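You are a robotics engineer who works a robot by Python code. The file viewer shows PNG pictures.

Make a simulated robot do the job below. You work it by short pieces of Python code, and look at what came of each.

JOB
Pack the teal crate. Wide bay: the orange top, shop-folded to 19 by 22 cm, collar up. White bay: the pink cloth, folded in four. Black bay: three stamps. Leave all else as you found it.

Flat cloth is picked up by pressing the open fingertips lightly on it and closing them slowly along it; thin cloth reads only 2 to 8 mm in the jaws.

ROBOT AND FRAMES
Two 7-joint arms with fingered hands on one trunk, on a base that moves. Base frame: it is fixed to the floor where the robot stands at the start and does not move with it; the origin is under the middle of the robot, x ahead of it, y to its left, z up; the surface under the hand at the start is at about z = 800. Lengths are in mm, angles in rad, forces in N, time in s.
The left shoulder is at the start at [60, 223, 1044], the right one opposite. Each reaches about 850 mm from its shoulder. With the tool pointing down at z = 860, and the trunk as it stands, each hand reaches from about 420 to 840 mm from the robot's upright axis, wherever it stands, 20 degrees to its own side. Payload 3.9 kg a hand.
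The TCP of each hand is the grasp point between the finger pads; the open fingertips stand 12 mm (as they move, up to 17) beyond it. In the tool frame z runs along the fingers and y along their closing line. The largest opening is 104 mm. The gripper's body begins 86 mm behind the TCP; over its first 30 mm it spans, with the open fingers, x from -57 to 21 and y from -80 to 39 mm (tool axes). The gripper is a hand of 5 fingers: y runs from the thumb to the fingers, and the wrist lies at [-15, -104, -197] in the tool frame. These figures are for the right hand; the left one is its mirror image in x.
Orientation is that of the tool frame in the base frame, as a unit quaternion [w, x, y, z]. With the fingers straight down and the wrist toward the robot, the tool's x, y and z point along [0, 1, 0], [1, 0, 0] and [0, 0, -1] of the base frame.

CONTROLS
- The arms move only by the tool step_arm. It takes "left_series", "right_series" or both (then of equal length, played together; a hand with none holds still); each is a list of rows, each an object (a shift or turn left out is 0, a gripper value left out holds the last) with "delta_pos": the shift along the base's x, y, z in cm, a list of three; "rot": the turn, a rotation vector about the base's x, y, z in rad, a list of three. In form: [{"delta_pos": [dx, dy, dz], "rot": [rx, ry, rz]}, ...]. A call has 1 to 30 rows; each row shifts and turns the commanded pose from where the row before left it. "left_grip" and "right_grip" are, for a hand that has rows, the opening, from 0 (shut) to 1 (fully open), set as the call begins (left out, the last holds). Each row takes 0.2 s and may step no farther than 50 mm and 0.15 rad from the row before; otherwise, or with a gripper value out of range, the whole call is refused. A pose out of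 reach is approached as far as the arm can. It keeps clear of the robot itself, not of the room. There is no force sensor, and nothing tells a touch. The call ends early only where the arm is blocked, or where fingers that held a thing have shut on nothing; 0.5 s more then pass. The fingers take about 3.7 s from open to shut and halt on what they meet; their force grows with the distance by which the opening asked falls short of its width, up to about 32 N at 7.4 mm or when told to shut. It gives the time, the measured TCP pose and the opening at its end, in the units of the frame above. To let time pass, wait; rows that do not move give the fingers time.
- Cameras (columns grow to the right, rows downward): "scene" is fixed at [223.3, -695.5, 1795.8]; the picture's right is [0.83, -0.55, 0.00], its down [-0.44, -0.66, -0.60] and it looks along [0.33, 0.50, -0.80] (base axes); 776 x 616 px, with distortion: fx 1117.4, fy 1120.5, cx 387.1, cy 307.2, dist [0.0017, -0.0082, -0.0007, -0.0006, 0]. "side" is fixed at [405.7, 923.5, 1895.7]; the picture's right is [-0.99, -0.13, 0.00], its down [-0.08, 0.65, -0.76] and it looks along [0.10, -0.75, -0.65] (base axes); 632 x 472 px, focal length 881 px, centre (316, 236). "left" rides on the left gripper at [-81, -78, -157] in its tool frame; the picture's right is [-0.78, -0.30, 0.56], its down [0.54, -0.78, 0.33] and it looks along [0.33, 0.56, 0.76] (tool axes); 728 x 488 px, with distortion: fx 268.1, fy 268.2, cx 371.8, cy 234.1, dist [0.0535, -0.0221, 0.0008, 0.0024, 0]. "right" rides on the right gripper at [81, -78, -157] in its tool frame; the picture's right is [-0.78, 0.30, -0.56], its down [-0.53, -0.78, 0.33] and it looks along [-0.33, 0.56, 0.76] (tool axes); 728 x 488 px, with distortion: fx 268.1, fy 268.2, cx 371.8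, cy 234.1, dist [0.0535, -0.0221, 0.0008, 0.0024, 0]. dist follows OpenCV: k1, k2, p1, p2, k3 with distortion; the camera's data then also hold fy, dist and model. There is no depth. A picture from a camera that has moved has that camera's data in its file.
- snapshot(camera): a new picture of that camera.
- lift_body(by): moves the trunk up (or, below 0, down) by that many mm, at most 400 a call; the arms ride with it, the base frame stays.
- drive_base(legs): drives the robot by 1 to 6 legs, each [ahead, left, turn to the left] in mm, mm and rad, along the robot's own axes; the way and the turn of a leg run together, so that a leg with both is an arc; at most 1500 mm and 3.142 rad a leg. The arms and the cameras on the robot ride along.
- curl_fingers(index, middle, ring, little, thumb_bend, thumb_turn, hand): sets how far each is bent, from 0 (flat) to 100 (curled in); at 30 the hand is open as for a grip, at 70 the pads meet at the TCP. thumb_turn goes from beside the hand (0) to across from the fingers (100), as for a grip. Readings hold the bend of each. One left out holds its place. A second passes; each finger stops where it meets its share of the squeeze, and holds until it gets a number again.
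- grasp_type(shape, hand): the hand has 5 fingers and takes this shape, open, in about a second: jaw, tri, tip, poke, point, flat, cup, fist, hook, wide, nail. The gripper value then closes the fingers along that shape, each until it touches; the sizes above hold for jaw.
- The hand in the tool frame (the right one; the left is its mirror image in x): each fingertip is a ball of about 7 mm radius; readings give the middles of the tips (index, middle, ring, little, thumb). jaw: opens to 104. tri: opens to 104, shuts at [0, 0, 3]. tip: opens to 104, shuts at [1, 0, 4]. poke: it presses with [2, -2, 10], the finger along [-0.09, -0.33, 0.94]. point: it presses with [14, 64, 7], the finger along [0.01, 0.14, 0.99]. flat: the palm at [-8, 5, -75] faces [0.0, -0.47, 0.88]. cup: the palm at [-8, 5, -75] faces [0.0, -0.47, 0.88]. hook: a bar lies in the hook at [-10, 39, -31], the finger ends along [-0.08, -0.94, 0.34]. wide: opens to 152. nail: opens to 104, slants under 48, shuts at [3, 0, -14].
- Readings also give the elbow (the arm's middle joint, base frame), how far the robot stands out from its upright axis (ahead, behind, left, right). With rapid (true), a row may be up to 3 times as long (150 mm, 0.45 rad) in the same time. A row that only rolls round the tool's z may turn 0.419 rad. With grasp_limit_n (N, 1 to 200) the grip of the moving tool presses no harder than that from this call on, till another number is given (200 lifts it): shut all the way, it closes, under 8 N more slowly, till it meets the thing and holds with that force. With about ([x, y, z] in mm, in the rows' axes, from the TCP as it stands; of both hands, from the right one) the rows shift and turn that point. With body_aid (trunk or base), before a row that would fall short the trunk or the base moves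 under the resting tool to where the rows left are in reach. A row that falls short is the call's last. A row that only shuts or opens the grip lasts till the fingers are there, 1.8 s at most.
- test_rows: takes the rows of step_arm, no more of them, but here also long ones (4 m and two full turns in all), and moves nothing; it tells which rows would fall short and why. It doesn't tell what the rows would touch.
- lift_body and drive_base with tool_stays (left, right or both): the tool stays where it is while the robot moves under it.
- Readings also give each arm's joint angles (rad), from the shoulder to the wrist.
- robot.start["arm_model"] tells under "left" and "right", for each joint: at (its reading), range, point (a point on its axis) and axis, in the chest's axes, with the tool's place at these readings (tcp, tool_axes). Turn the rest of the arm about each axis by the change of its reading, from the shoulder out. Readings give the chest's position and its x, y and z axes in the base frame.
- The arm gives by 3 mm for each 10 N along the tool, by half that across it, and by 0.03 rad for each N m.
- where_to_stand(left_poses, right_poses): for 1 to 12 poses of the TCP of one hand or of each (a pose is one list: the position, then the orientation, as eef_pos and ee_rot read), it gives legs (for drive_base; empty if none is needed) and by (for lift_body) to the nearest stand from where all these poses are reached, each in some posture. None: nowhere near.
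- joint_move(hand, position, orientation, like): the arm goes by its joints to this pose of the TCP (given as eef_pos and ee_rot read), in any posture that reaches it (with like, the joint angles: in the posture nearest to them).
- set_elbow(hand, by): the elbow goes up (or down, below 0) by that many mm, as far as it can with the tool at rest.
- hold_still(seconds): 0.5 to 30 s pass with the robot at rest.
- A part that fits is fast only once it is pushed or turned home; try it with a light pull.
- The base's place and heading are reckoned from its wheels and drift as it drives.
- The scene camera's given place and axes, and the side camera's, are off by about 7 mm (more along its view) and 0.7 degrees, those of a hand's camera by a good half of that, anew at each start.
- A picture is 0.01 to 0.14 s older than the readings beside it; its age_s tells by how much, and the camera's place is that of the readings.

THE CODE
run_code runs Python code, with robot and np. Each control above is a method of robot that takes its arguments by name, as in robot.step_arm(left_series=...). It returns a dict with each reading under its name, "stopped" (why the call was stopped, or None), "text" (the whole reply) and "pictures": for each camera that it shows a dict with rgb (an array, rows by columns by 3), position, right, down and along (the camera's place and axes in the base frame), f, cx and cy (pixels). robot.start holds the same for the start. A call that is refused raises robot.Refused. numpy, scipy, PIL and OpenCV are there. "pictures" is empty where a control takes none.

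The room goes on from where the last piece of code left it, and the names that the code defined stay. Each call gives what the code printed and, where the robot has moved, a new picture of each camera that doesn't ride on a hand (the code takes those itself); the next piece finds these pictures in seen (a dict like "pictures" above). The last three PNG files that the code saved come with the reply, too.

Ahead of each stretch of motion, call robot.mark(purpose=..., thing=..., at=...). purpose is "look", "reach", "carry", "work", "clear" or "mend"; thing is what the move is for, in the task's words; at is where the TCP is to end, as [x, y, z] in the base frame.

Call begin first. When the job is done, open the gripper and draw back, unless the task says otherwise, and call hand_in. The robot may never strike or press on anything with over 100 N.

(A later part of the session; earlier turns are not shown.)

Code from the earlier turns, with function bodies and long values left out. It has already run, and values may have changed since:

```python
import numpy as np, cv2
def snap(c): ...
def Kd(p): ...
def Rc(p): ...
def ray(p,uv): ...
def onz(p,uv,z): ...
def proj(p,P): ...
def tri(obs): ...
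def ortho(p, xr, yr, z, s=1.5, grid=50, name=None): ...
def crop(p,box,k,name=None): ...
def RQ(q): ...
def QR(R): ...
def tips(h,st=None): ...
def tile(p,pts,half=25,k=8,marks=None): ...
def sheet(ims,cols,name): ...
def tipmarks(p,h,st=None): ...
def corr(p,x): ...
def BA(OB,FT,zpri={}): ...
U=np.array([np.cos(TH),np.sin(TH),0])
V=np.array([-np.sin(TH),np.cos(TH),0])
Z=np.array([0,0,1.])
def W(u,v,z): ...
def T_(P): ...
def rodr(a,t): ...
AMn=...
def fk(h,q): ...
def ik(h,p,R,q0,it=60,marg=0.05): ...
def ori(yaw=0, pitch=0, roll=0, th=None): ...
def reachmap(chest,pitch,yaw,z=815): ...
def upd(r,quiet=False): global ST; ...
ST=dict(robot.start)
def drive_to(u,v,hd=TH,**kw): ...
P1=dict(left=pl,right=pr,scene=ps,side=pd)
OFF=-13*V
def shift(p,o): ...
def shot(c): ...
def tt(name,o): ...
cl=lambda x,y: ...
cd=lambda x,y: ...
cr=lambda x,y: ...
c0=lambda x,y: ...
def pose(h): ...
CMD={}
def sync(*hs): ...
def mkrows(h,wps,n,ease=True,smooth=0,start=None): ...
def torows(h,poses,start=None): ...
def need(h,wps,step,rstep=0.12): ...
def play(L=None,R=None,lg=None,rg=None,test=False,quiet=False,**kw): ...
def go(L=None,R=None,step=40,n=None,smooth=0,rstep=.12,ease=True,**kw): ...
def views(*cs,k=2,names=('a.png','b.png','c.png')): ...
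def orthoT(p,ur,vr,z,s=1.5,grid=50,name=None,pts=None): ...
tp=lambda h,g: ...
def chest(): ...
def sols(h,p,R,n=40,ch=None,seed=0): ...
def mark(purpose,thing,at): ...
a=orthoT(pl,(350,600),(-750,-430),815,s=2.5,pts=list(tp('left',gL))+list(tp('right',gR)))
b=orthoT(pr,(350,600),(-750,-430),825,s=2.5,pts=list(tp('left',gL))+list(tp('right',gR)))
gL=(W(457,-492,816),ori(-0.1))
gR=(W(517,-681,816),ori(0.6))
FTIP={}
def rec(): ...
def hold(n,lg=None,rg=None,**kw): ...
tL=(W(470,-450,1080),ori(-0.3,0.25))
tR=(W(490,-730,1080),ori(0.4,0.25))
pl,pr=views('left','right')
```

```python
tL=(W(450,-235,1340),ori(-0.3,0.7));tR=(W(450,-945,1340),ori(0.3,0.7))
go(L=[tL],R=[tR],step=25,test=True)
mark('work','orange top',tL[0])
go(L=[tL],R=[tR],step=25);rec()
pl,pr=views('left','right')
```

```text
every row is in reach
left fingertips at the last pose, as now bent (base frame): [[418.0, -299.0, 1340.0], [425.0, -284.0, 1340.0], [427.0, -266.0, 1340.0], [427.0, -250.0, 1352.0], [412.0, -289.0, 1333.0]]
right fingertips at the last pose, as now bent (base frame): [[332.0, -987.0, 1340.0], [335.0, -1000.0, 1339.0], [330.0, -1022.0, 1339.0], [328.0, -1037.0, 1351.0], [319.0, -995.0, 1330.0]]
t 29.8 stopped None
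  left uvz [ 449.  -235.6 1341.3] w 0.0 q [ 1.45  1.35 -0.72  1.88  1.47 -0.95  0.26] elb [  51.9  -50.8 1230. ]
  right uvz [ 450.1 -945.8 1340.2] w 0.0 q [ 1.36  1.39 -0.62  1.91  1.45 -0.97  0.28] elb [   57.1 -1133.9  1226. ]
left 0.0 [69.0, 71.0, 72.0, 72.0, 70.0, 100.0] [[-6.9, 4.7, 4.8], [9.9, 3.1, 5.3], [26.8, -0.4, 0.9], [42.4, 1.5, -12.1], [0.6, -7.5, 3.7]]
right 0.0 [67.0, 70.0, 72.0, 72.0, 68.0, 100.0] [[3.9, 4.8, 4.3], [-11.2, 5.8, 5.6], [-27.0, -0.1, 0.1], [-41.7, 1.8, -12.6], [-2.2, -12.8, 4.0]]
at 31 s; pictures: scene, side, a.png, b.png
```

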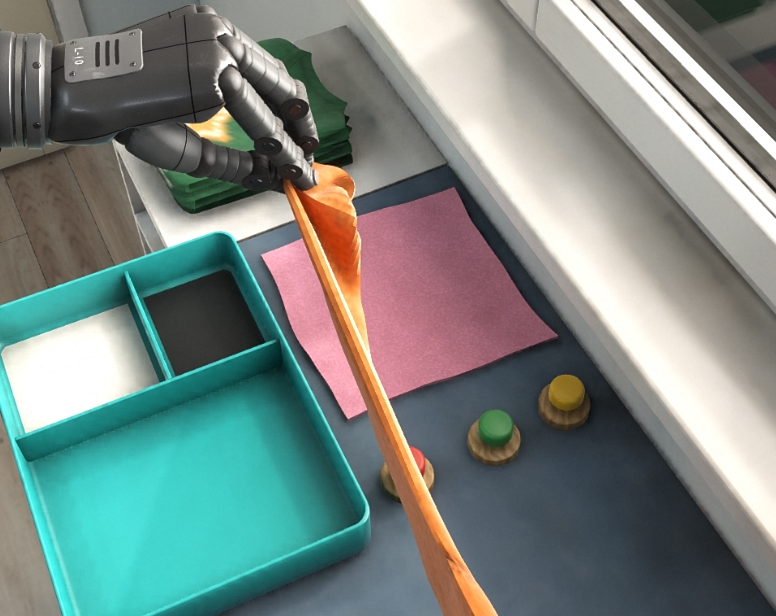

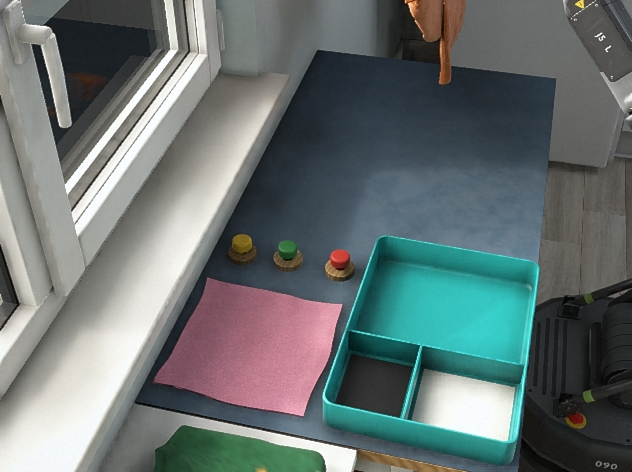

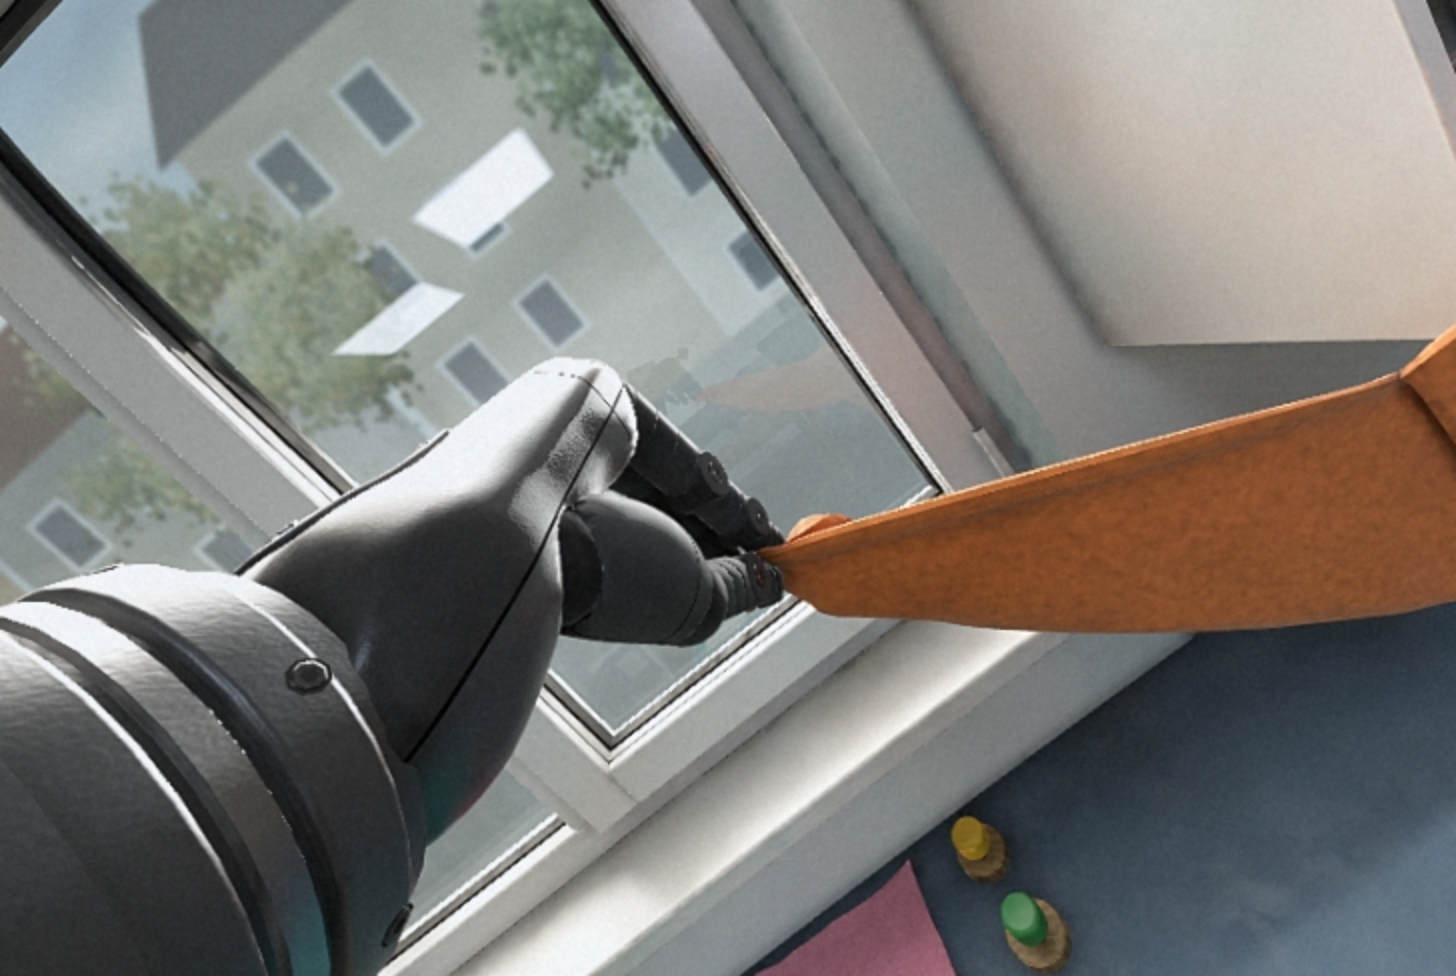

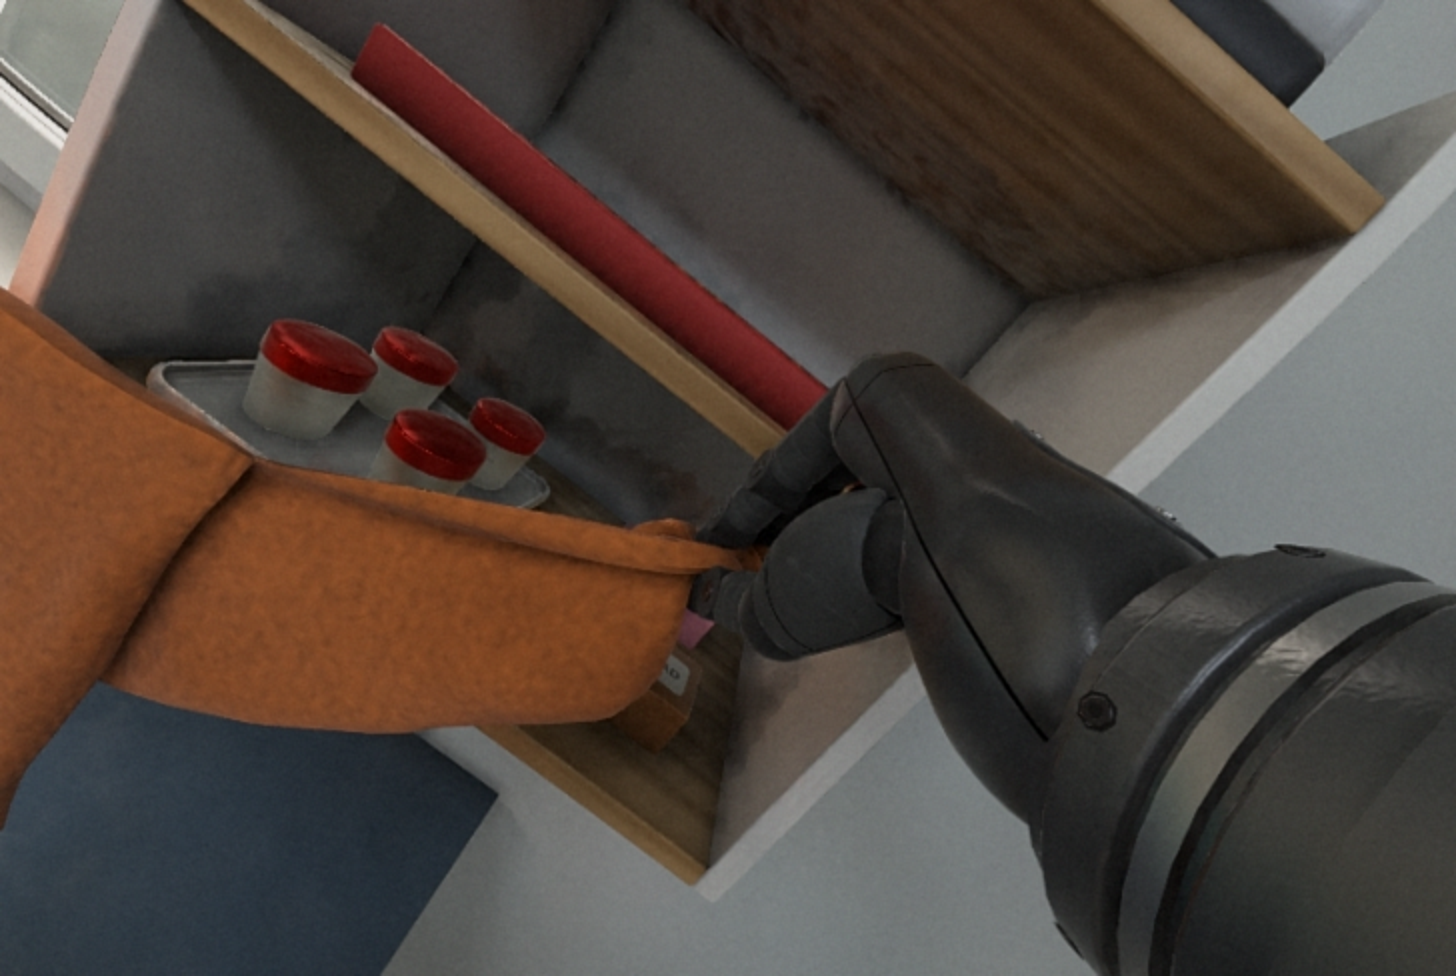

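```python
LOG=[dict(P1),dict(left=pl,right=pr,side=shot('side'),scene=shot('scene'))]
def line_uz(obs):
    A=[];b=[]
    for p,uvs in obs:
        o=T_(p['position'])
        for v_ in ray(p,np.array(uvs)/2):
            d=np.array([v_@U,v_[2]]);n=np.array([-d[1],d[0]])/np.linalg.norm(d);A.append(n);b.append(n@o[[0,2]])
    A=np.array(A);b=np.array(b);x=np.linalg.lstsq(A,b,rcond=None)[0];return x.round(1),(A@x-b).round(1)
print('board lower front',line_uz([(P1['right'],[(340,0),(805,378)]),(pr,[(485,730),(695,883)]),(P1['left'],[(815,188),(1035,0)])]))
print('board upper front',line_uz([(P1['right'],[(380,0),(835,365)]),(pr,[(515,727),(707,868)])]))
def on_u(p,uv,u):
    v=ray(p,uv);o=np.array(p['position']);return T_(o+v*((u-o@U)/(v@U))[:,None]).squeeze()
x,_=line_uz([(P1['right'],[(340,0),(805,378)]),(pr,[(485,730),(695,883)]),(P1['left'],[(815,188),(1035,0)])])
print('right end',on_u(pr,(355.5,450),x[0]),'left end',on_u(P1['left'],(384,111),x[0]))
print('side panel bottom at wall',on_u(pl,(556,172.5),791))
pd=LOG[-1]['side']
print('hem low',on_u(pd,(445,84),440),on_u(pd,(428,42),470))
print('left shoulder',on_u(pl,(701,188),450),'right',on_u(pr,(126,229),450))
crop(pd,(360,0,520,120),6,'a.png')
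```

```text
board lower front (array([ 532.4, 1136.5]), array([ 1.3, -0.8,  0.7, -1. , -0.2, -0. ]))
board upper front (array([ 508.3, 1173.7]), array([ 4. , -3.1,  0.2, -1.1]))
right end [  532.4 -1081.4  1135.4] left end [ 532.4 -600.9 1138.8]
side panel bottom at wall [ 791.  -604.  1151.4]
hem low [ 440.  -720.2  894.9] [ 470.  -598.1 1056.4]
left shoulder [ 450.  -463.4 1241.2] right [ 450.  -791.1 1259. ]
at 31 s; pictures: a.png
```

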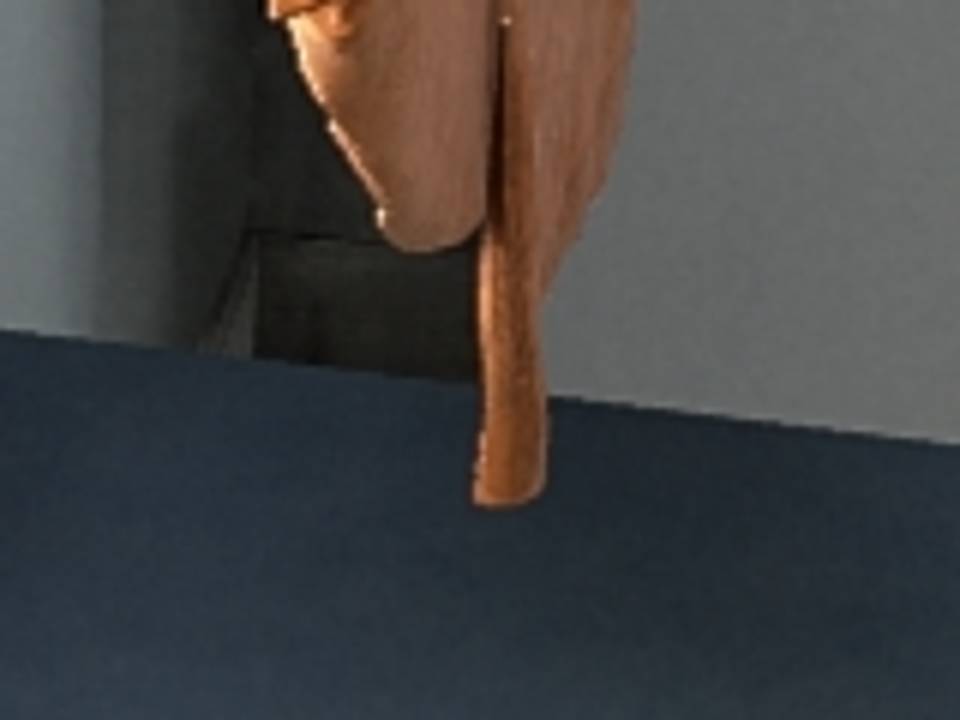

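```python
# boxes in the table frame (told coordinates follow OFF)
def boxes():
    o=T_(OFF);d=o[1]+13;e=o[0]
    B={'shelf':([525,-1090,1130],[800,-598,2000]),'sill':([738,-545,945],[900,600,982]),'wall':([789,-2000,0],[1200,1000,3000]),
       'crate':([200,-243,790],[500,180,860]),'table':([200,-968,760],[790,185,800])}
    return {k:(np.array(a,float)+[e,d,0],np.array(b,float)+[e,d,0]) for k,(a,b) in B.items()}
def handpts(h,w):
    yt=w/2+7;yk=36+w*0.36;P=[]
    for x in(-50,-17,16):
        P+=[(x,yk-8,-40,9),(x,31,-95,9),(x,-10,-140,14),(x,(yk+yt)/2-4,-20 if x>-40 else -35,8)]
    P+=[(6,yt,3,7),(-11,yt,4,7),(-28,yt,0,7),(-43,yt,-14,7),(0,-yt,3,7),(0,-yt-8-(104-w)*.1,-35,13),(0,-50,-85,22),(-15,-60,-130,32),(-15,-104,-197,58),(81,-78,-157,30)]
    P=np.array(P,float)
    if h=='left':P[:,0]*=-1
    return P
def clear(h,poses,w=0,skip=('table',),show=True,q0=None,ch=None):
    B=boxes();HP=handpts(h,w);best={};c,Rch=ch or chest();q=np.array(ST[h+'_joint angles'] if q0 is None else q0);worst=0;mq=9
    for i,(p,R) in enumerate(poses):
        q,e,pts=ik(h,Rch.T@(p-c),Rch.T@R.as_matrix(),q,marg=.02);worst=max(worst,e)
        rg=AMn[h]['rg'];mq=min(mq,np.min(np.minimum(q-rg[:,0],rg[:,1]-q)))
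        el=c+Rch@pts[3];wr=c+Rch@pts[5]
        X=np.r_[p+R.apply(HP[:,:3]),[wr+(el-wr)*t for t in(.25,.5,.75,1)]];rad=np.r_[HP[:,3],[48,48,52,68]]
        X=np.stack([X@U,X@V,X[:,2]],-1)
        for k,(a,b) in B.items():
            if k in skip:continue
            d=np.linalg.norm(np.maximum(0,np.maximum(a-X,X-b)),axis=1)-rad
            if k not in best or d.min()<best[k][0]:best[k]=(round(float(d.min())),i,int(d.argmin()))
    if show:print(h,'clear',{k:v for k,v in best.items() if v[0]<120},'ikerr',round(worst,1),'jmarg',round(mq,2))
    return best,worst
clear('right',[(W(490,-730,1080),ori(0.4,0.25))])
tL=(W(440,-240,1290),ori(-0.1,0.1));tR=(W(440,-960,1290),ori(0.1,0.1))
for h,t in(('left',tL),('right',tR)):clear(h,mkrows(h,[t],6))
go(L=[tL],R=[tR],step=25,test=True)
# would the hand cameras see the body from there?
def camat(h,p,R):
    raw=LOG[-1][h];p0,R0_=pose(h);dR=R*R0_.inv();q=dict(raw)
    q['position']=p+dR.apply(raw['position']-p0)
    for k in('right','down','along'):q[k]=dR.apply(raw[k])
    return q
for h,t in(('left',tL),('right',tR)):print(h,proj(camat(h,*t),[W(430,-450,900),W(430,-750,900),W(430,-600,1100)]).round())
```

```text
right clear {'shelf': (-5, 0, 0)} ikerr 0.0 jmarg 0.54
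left clear {} ikerr 0.0 jmarg 0.32
right clear {'shelf': (47, 5, 0)} ikerr 0.0 jmarg 0.28
every row is in reach
left fingertips at the last pose, as now bent (base frame): [[408.0, -302.0, 1287.0], [410.0, -285.0, 1287.0], [410.0, -267.0, 1290.0], [415.0, -253.0, 1304.0], [397.0, -292.0, 1287.0]]
right fingertips at the last pose, as now bent (base frame): [[320.0, -1006.0, 1287.0], [320.0, -1020.0, 1286.0], [314.0, -1036.0, 1289.0], [314.0, -1051.0, 1303.0], [302.0, -1010.0, 1285.0]]
left [[  640.   284.]
 [-1000. -1000.]
 [  817.   119.]]
right [[-1000. -1000.]
 [   98.   283.]
 [-1000. -1000.]]
at 31 s; pictures: scene, side
```

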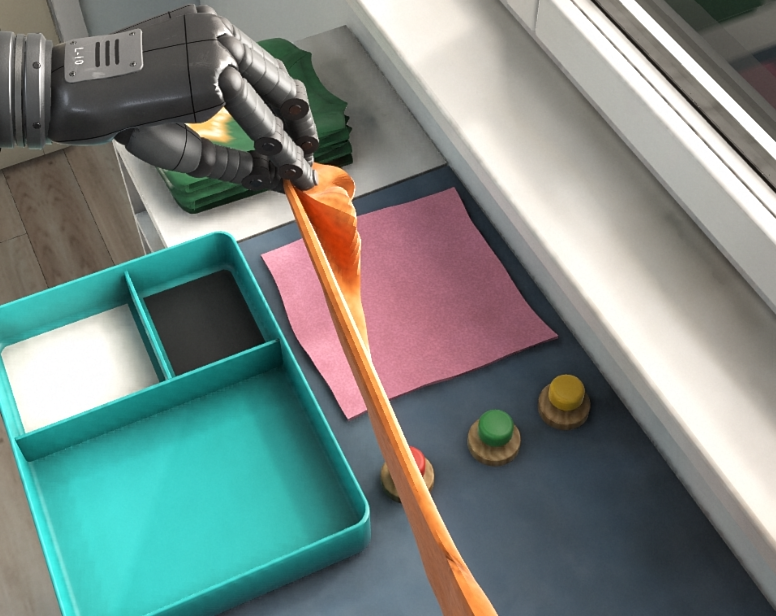

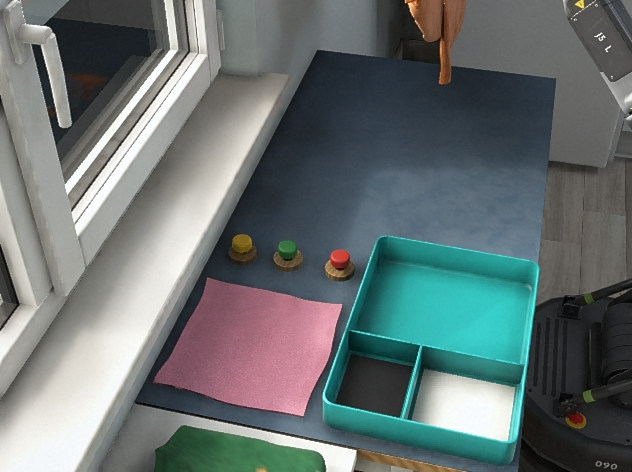

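```python
tL=(W(440,-245,1260),ori(-0.55,0.1));tR=(W(435,-960,1260),ori(0.55,0.1))
ok=True
for h,t in(('left',tL),('right',tR)):
    b,e=clear(h,mkrows(h,[t],6));ok&=b['shelf'][0]>15 and e<2
    print(h,proj(camat(h,*t),[W(430,-450,900),W(430,-750,900),W(430,-600,1100)]).round())
if ok:
    mark('work','orange top',tL[0])
    go(L=[tL],R=[tR],step=25,rstep=.1)
    pl,pr=views('left','right');LOG.append(dict(left=pl,right=pr,side=shot('side')))
    crop(LOG[-1]['side'],(350,0,520,150),6,'c.png')
```

```text
left clear {} ikerr 0.5 jmarg 0.44
left [[573. 240.]
 [667.  88.]
 [632.  58.]]
right clear {'shelf': (35, 5, 0)} ikerr 0.0 jmarg 0.4
right [[ 75.  85.]
 [167. 236.]
 [110.  54.]]
t 33.8 stopped None
  left uvz [ 439.3 -244.7 1261.2] w 0.0 q [ 1.63  1.09 -0.88  1.56  1.65 -1.56 -0.06] elb [ 130.5  -82.1 1245. ]
  right uvz [ 436.1 -960.8 1260.3] w 0.0 q [ 1.57  1.15 -0.78  1.56  1.64 -1.6  -0.09] elb [  131.2 -1106.3  1236. ]
at 35 s; pictures: scene, side, a.png, b.png, c.png
```

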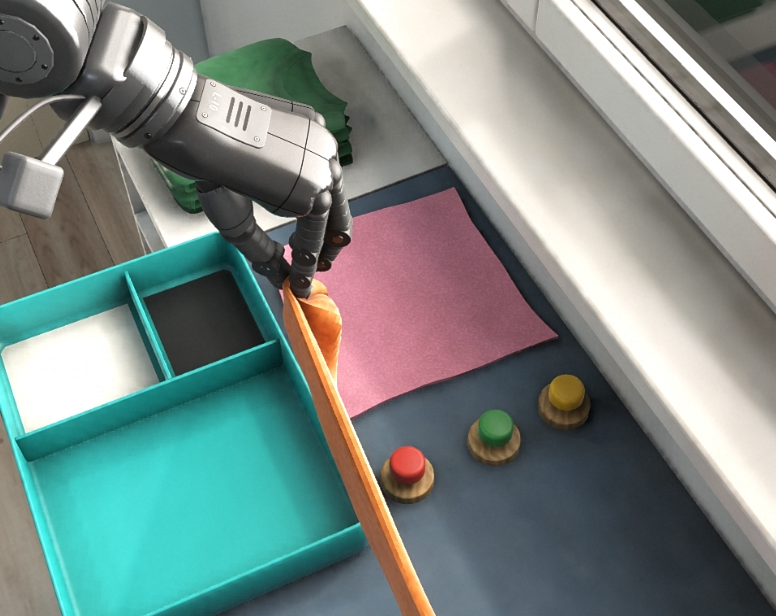

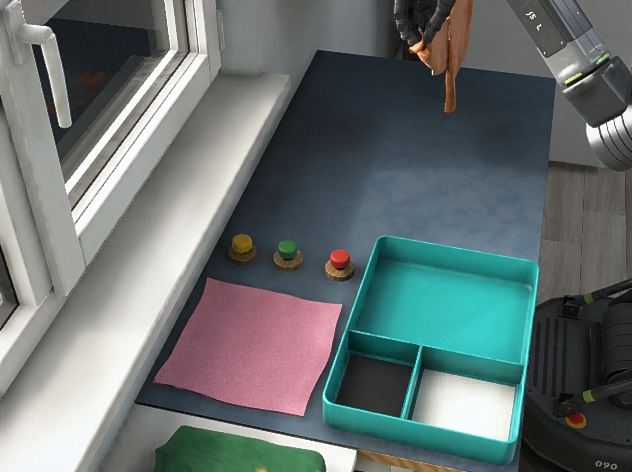

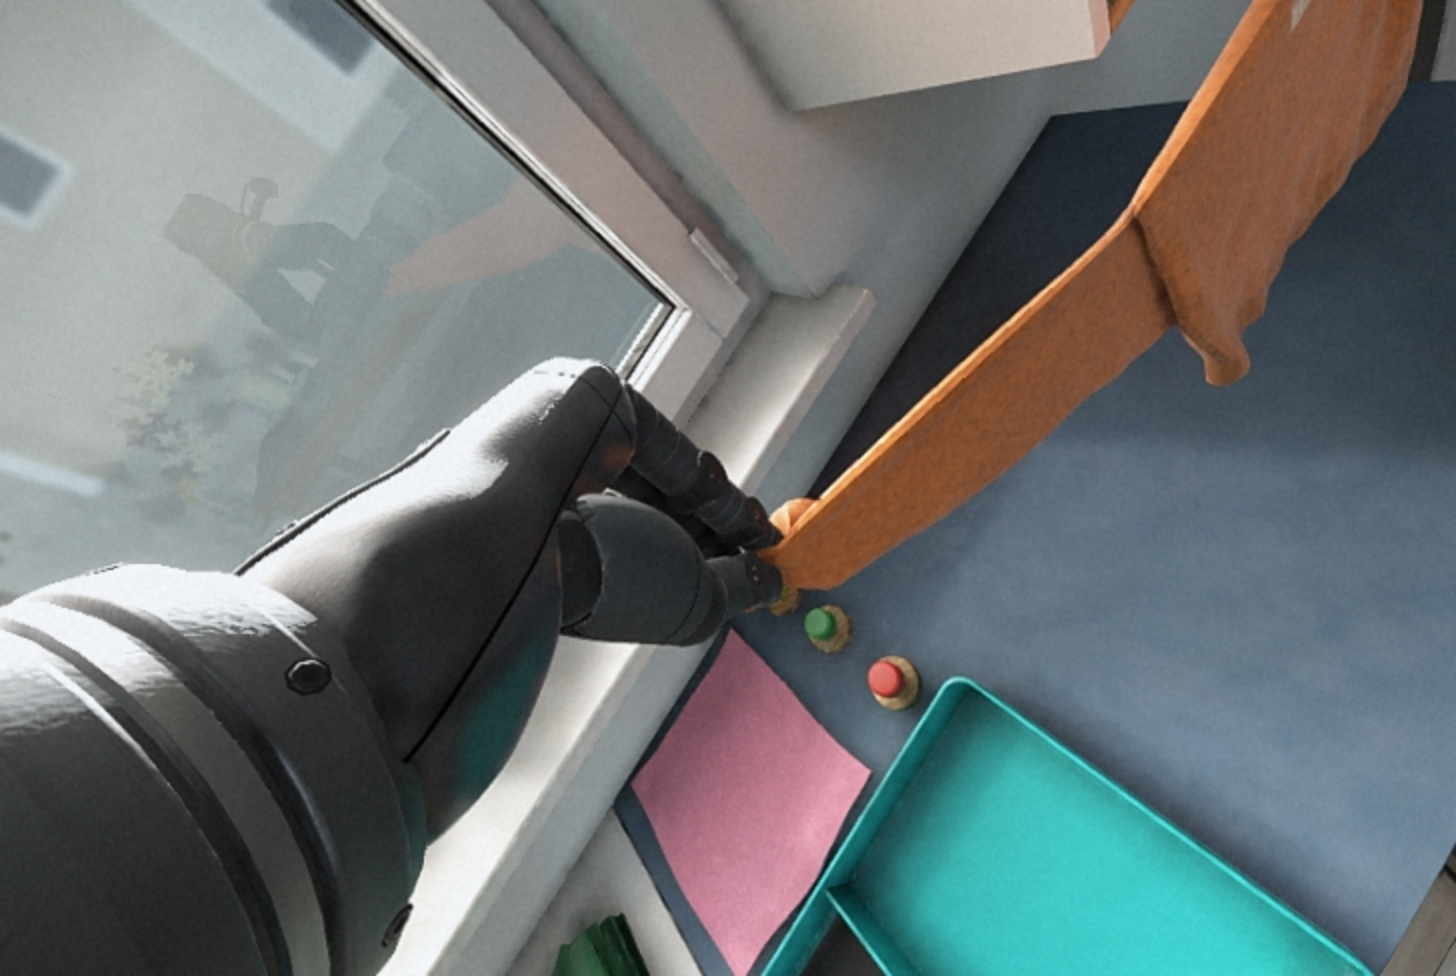

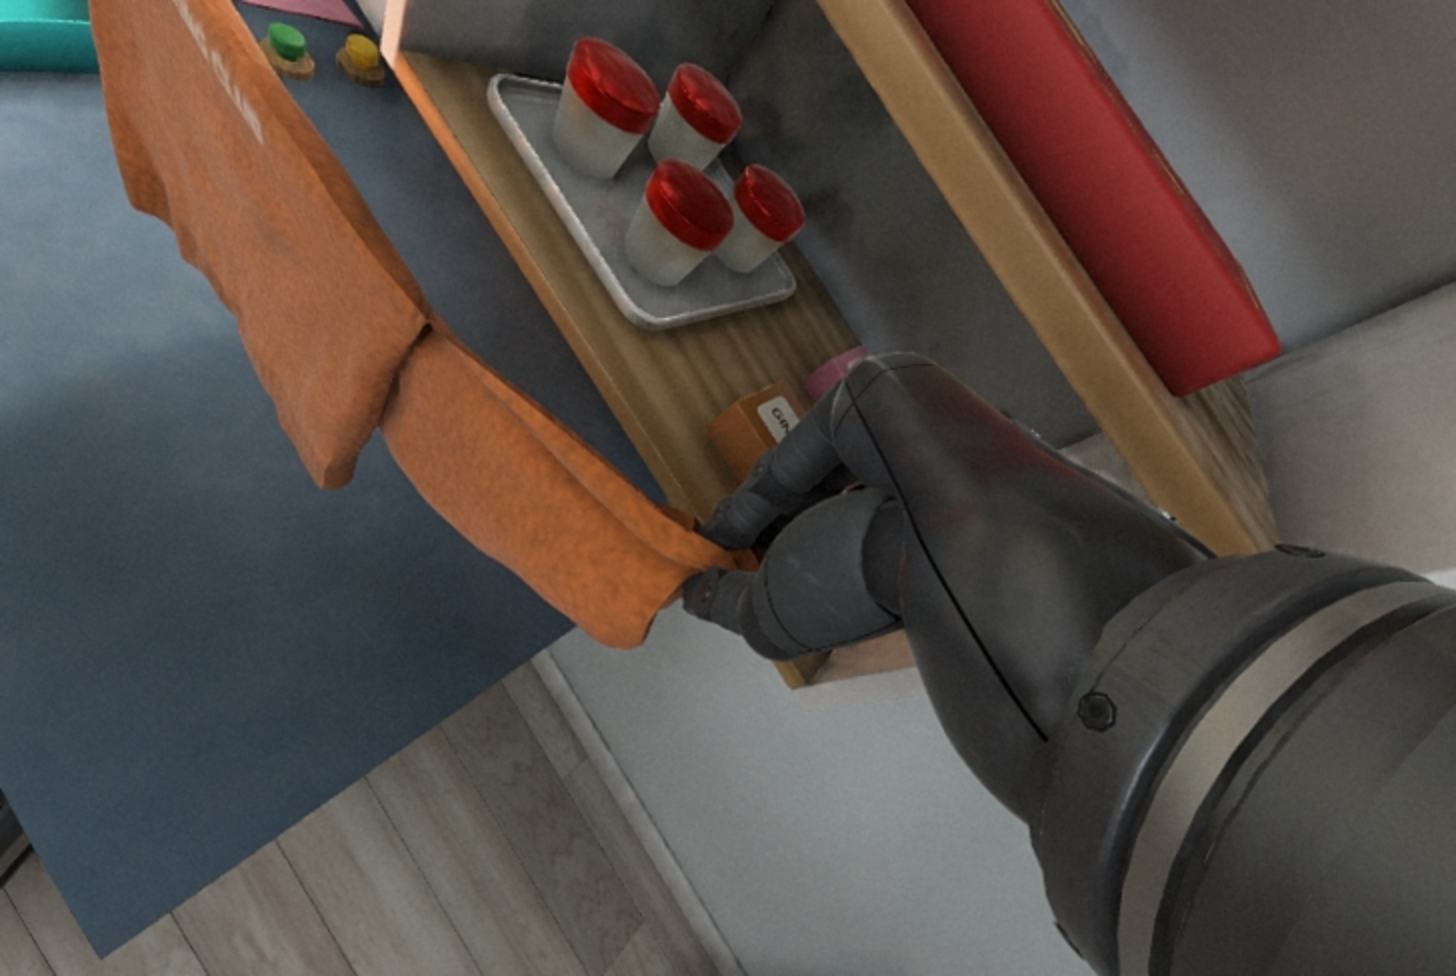

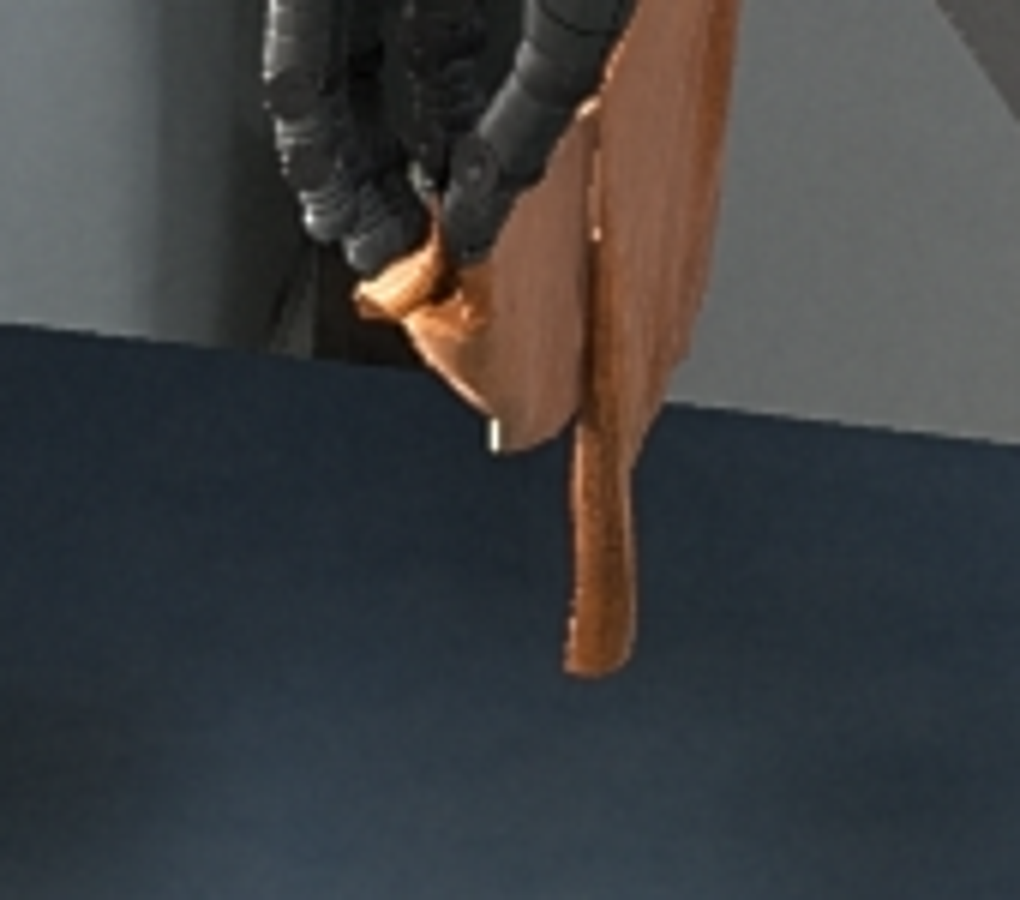

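```python
pd=LOG[-1]['side']
tt('hem left',[(pl,(612,191)),(pd,(449.5,112))])
tt('hem left b',[(pr,(66,102)),(pd,(449.5,112))])
tt('armpit left',[(pl,(567,104)),(pd,(448,17))])
for u in (400,415,430):
    print(u,'armL',on_u(pl,(567,104),u),'armR',on_u(pr,(215,162),u),'hemR',on_u(pr,(167,243),u),'textend',on_u(pr,(130,70),u))
tt('hem L both',[(pl,(612,191)),(pr,(66,102))])
```

```text
hem left uvz [ 408.8 -517.5  955.8] [1.3, 1.3]
hem left b uvz [ 405.3 -528.   948.2] [3.2, 3.2]
armpit left uvz [ 424.7 -463.7 1182.6] [1.8, 1.8]
400 armL [ 400.  -415.9 1237.7] armR [ 400.  -842.4 1242.3] hemR [ 400.  -807.  1025.4] textend [ 400.  -733.1 1206.4]
415 armL [ 415.  -443.6 1206.6] armR [ 415.  -823.8 1212. ] hemR [ 415.  -782.1  956.1] textend [ 415.  -694.8 1169.7]
430 armL [ 430.  -471.3 1175.5] armR [ 430.  -805.3 1181.7] hemR [ 430.  -757.1  886.8] textend [ 430.  -656.5 1132.9]
hem L both uvz [ 407.7 -523.9  944.1] [4.8, 4.8]
at 35 s; pictures: none, as the robot has not moved
```

```python
wL=[(W(440,-240,1120),ori(-0.2,1.0)),(W(470,-238,1055),ori(-0.1,1.3)),(W(720,-238,1055),ori(-0.1,1.3))]
wR=[(W(440,-968,1120),ori(0.2,1.0)),(W(470,-972,1055),ori(0.1,1.3)),(W(720,-972,1055),ori(0.1,1.3))]
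pL=mkrows('left',wL,24,smooth=1);pR=mkrows('right',wR,24,smooth=1)
bL,eL=clear('left',pL);bR,eR=clear('right',pR)
r=play(pL,pR,test=True)
```

```text
left clear {'sill': (61, 23, 16), 'wall': (55, 23, 13), 'crate': (89, 15, 20)} ikerr 10.9 jmarg 0.07
right clear {'shelf': (11, 23, 1), 'wall': (55, 23, 13)} ikerr 13.3 jmarg 0.02
every row is in reach
left fingertips at the last pose, as now bent (base frame): [[687.0, -335.0, 1059.0], [691.0, -319.0, 1058.0], [690.0, -301.0, 1055.0], [682.0, -284.0, 1062.0], [685.0, -328.0, 1049.0]]
right fingertips at the last pose, as now bent (base frame): [[596.0, -1053.0, 1058.0], [597.0, -1067.0, 1058.0], [591.0, -1083.0, 1055.0], [579.0, -1098.0, 1060.0], [591.0, -1057.0, 1041.0]]
at 35 s; pictures: scene, side
```

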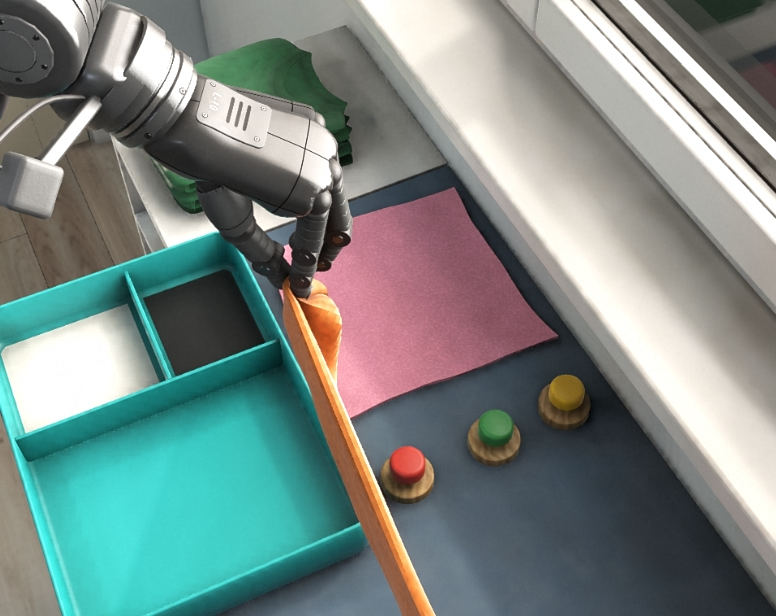

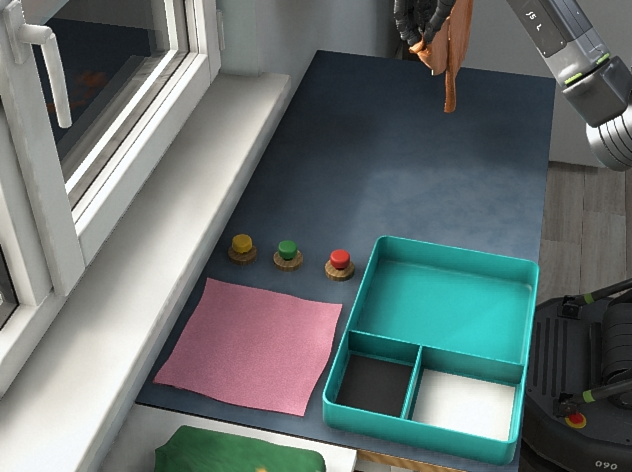

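```python
def jpath(h,poses,every=2,ch=None,q0=None):
    c,Rch=ch or chest();q=np.array(ST[h+'_joint angles'] if q0 is None else q0)
    for i,(p,R) in enumerate(poses):
        q,e,pts=ik(h,Rch.T@(p-c),Rch.T@R.as_matrix(),q,marg=.02)
        if i%every==0 or i==len(poses)-1:print(i,T_(p),q.round(2),round(e,1),T_(c+Rch@pts[3]))
wL=[(W(440,-240,1110),ori(-0.4,0.9)),(W(475,-238,1045),ori(-0.4,1.2)),(W(715,-238,1045),ori(-0.4,1.25))]
wR=[(W(435,-968,1110),ori(0.4,0.9)),(W(475,-972,1045),ori(0.4,1.2)),(W(715,-972,1045),ori(0.4,1.25))]
pL=mkrows('left',wL,24,smooth=1);pR=mkrows('right',wR,24,smooth=1)
bL,eL=clear('left',pL);bR,eR=clear('right',pR);jpath('right',pR)
r=play(pL,pR,test=True)
```

```text
left clear {'sill': (53, 23, 16), 'wall': (54, 23, 14), 'crate': (91, 22, 20)} ikerr 0.5 jmarg 0.23
right clear {'shelf': (14, 17, 1), 'wall': (54, 23, 14)} ikerr 120.4 jmarg 0.06
0 [ 435.  -960.5 1250.4] [ 1.5   1.2  -0.76  1.61  1.66 -1.52 -0.1 ] 0.0 [  116.2 -1112.1  1228.8]
2 [ 435.  -962.  1221.6] [ 1.29  1.38 -0.73  1.77  1.73 -1.18 -0.11] 0.0 [   59.2 -1132.2  1218. ]
4 [ 435.  -963.7 1191. ] [ 1.1   1.58 -0.78  1.9   1.83 -0.76 -0.18] 0.0 [    1.4 -1141.3  1231.8]
6 [ 435.  -965.3 1160.3] [ 1.01  1.71 -0.95  1.99  2.03 -0.34 -0.4 ] 0.2 [  -33.  -1141.   1249.5]
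8 [ 435.  -967.  1129.6] [ 1.63  1.73 -1.72  2.02  2.68 -0.11 -1.18] 0.2 [  -47.2 -1141.1  1220.2]
10 [ 443.8 -968.8 1096.8] [ 2.32  1.82 -2.42  2.03  2.68 -0.07 -1.33] 22.3 [  -56.2 -1135.3  1167.8]
12 [ 465.6 -971.  1061.4] [ 2.32  1.83 -2.42  2.01  2.68 -0.09 -1.34] 73.2 [  -59.3 -1134.4  1165. ]
14 [ 502.9 -972.  1045. ] [ 2.32  1.74 -2.42  1.96  2.68 -0.06 -1.29] 109.0 [  -37.5 -1139.3  1184.7]
16 [ 552.8 -972.  1045. ] [ 0.9   1.23 -1.34  1.43  1.16  0.75  0.23] 0.0 [   85.6 -1114.8  1147.9]
18 [ 602.7 -972.  1045. ] [ 0.99  1.08 -1.36  1.21  1.06  0.74  0.35] 0.0 [  127.2 -1092.1  1132.5]
20 [ 652.6 -972.  1045. ] [ 1.08  0.91 -1.41  0.92  0.95  0.78  0.51] 0.1 [  174.3 -1057.9  1123.7]
22 [ 699.4 -972.  1045. ] [ 1.17  0.67 -1.5   0.48  0.85  0.9   0.72] 0.4 [ 228.9 -998.5 1118.1]
23 [ 715. -972. 1045.] [ 1.2   0.48 -1.55  0.1   0.8   1.02  0.89] 3.0 [ 259.6 -942.5 1112.3]
right hand would fall short: row 24 (row 24: the arm is stretched; short by 3.0 mm and 0.0 rad; the last pose is in reach with the trunk moved by -150.0 mm; with body_aid the robot looks for a place from which the rows are in reach)
left fingertips at the last pose, as now bent (base frame): [[680.0, -336.0, 1049.0], [689.0, -321.0, 1048.0], [693.0, -304.0, 1046.0], [690.0, -285.0, 1053.0], [680.0, -328.0, 1039.0]]
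right fingertips at the last pose, as now bent (base frame): [[591.0, -1051.0, 1048.0], [595.0, -1065.0, 1048.0], [595.0, -1081.0, 1046.0], [587.0, -1099.0, 1051.0], [586.0, -1057.0, 1031.0]]
at 35 s; pictures: scene, side
```

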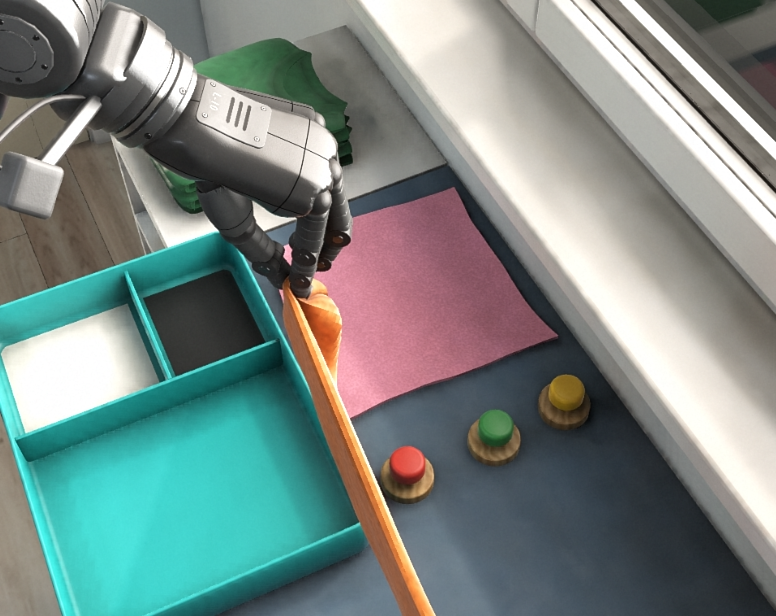

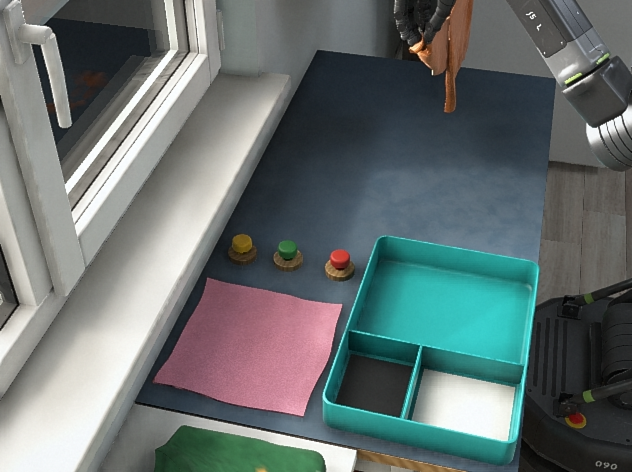

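```python
wL=[(W(440,-240,1120),ori(0.05,0.9)),(W(455,-238,1048),ori(0.1,1.3))]
wR=[(W(435,-968,1120),ori(-0.05,0.9)),(W(455,-972,1048),ori(-0.1,1.3))]
pL=mkrows('left',wL,14,smooth=1);pR=mkrows('right',wR,14,smooth=1)
bL,eL=clear('left',pL);bR,eR=clear('right',pR);jpath('right',pR)
r=play(pL,pR,test=True)
if 'every row' in r['text'] and bR['shelf'][0]>15:
    mark('work','orange top',wL[-1][0])
    play(pL,pR)
    pl,pr=views('left','right');LOG.append(dict(left=pl,right=pr,side=shot('side')))
    crop(LOG[-1]['side'],(330,50,520,220),5,'c.png')
```

```text
left clear {'crate': (82, 13, 20)} ikerr 0.5 jmarg 0.2
right clear {'shelf': (37, 0, 0)} ikerr 0.4 jmarg 0.21
0 [ 435.  -960.5 1250.5] [ 1.51  1.21 -0.77  1.63  1.64 -1.52 -0.07] 0.0 [  114.7 -1112.8  1229.1]
2 [ 435.  -962.2 1222.1] [ 1.31  1.41 -0.75  1.86  1.58 -1.15  0.06] 0.0 [   52.1 -1133.9  1221.1]
4 [ 435.  -963.9 1191.8] [ 1.15  1.6  -0.83  2.06  1.37 -0.75  0.33] 0.2 [   -6.2 -1141.6  1235.2]
6 [ 435.  -965.6 1161.5] [ 1.09  1.71 -1.02  2.22  0.68 -0.51  0.99] 0.0 [  -34.8 -1141.1  1246.9]
8 [ 435.3 -967.4 1130.9] [ 1.17  1.69 -1.34  2.3  -0.16 -0.64  1.71] 0.4 [  -32.8 -1141.7  1237.2]
10 [ 441.7 -969.3 1095.9] [ 1.11  1.59 -1.56  2.25 -0.75 -0.91  2.13] 0.2 [   -4.5 -1141.7  1219.2]
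12 [ 451.7 -971.3 1060. ] [ 0.99  1.43 -1.67  2.07 -1.12 -1.21  2.35] 0.1 [   38.5 -1134.4  1186.1]
13 [ 455. -972. 1048.] [ 0.96  1.37 -1.69  2.   -1.18 -1.28  2.39] 0.0 [   51.2 -1130.1  1174. ]
every row is in reach
left fingertips at the last pose, as now bent (base frame): [[426.0, -301.0, 1052.0], [426.0, -284.0, 1051.0], [422.0, -267.0, 1048.0], [410.0, -252.0, 1054.0], [422.0, -294.0, 1041.0]]
right fingertips at the last pose, as now bent (base frame): [[334.0, -1021.0, 1051.0], [331.0, -1035.0, 1051.0], [323.0, -1049.0, 1048.0], [308.0, -1061.0, 1053.0], [328.0, -1024.0, 1034.0]]
t 37.9 stopped None
  left uvz [ 454.  -238.  1049.6] w 0.0 q [ 0.74  1.29 -1.4   2.03 -1.18 -1.23  2.27] elb [  42.8  -59.1 1144. ]
  right uvz [ 454.8 -972.4 1047.9] w 0.0 q [ 1.    1.37 -1.72  2.01 -1.18 -1.3   2.4 ] elb [   52.7 -1131.4  1175. ]
at 39 s; pictures: scene, side, a.png, b.png, c.png
```

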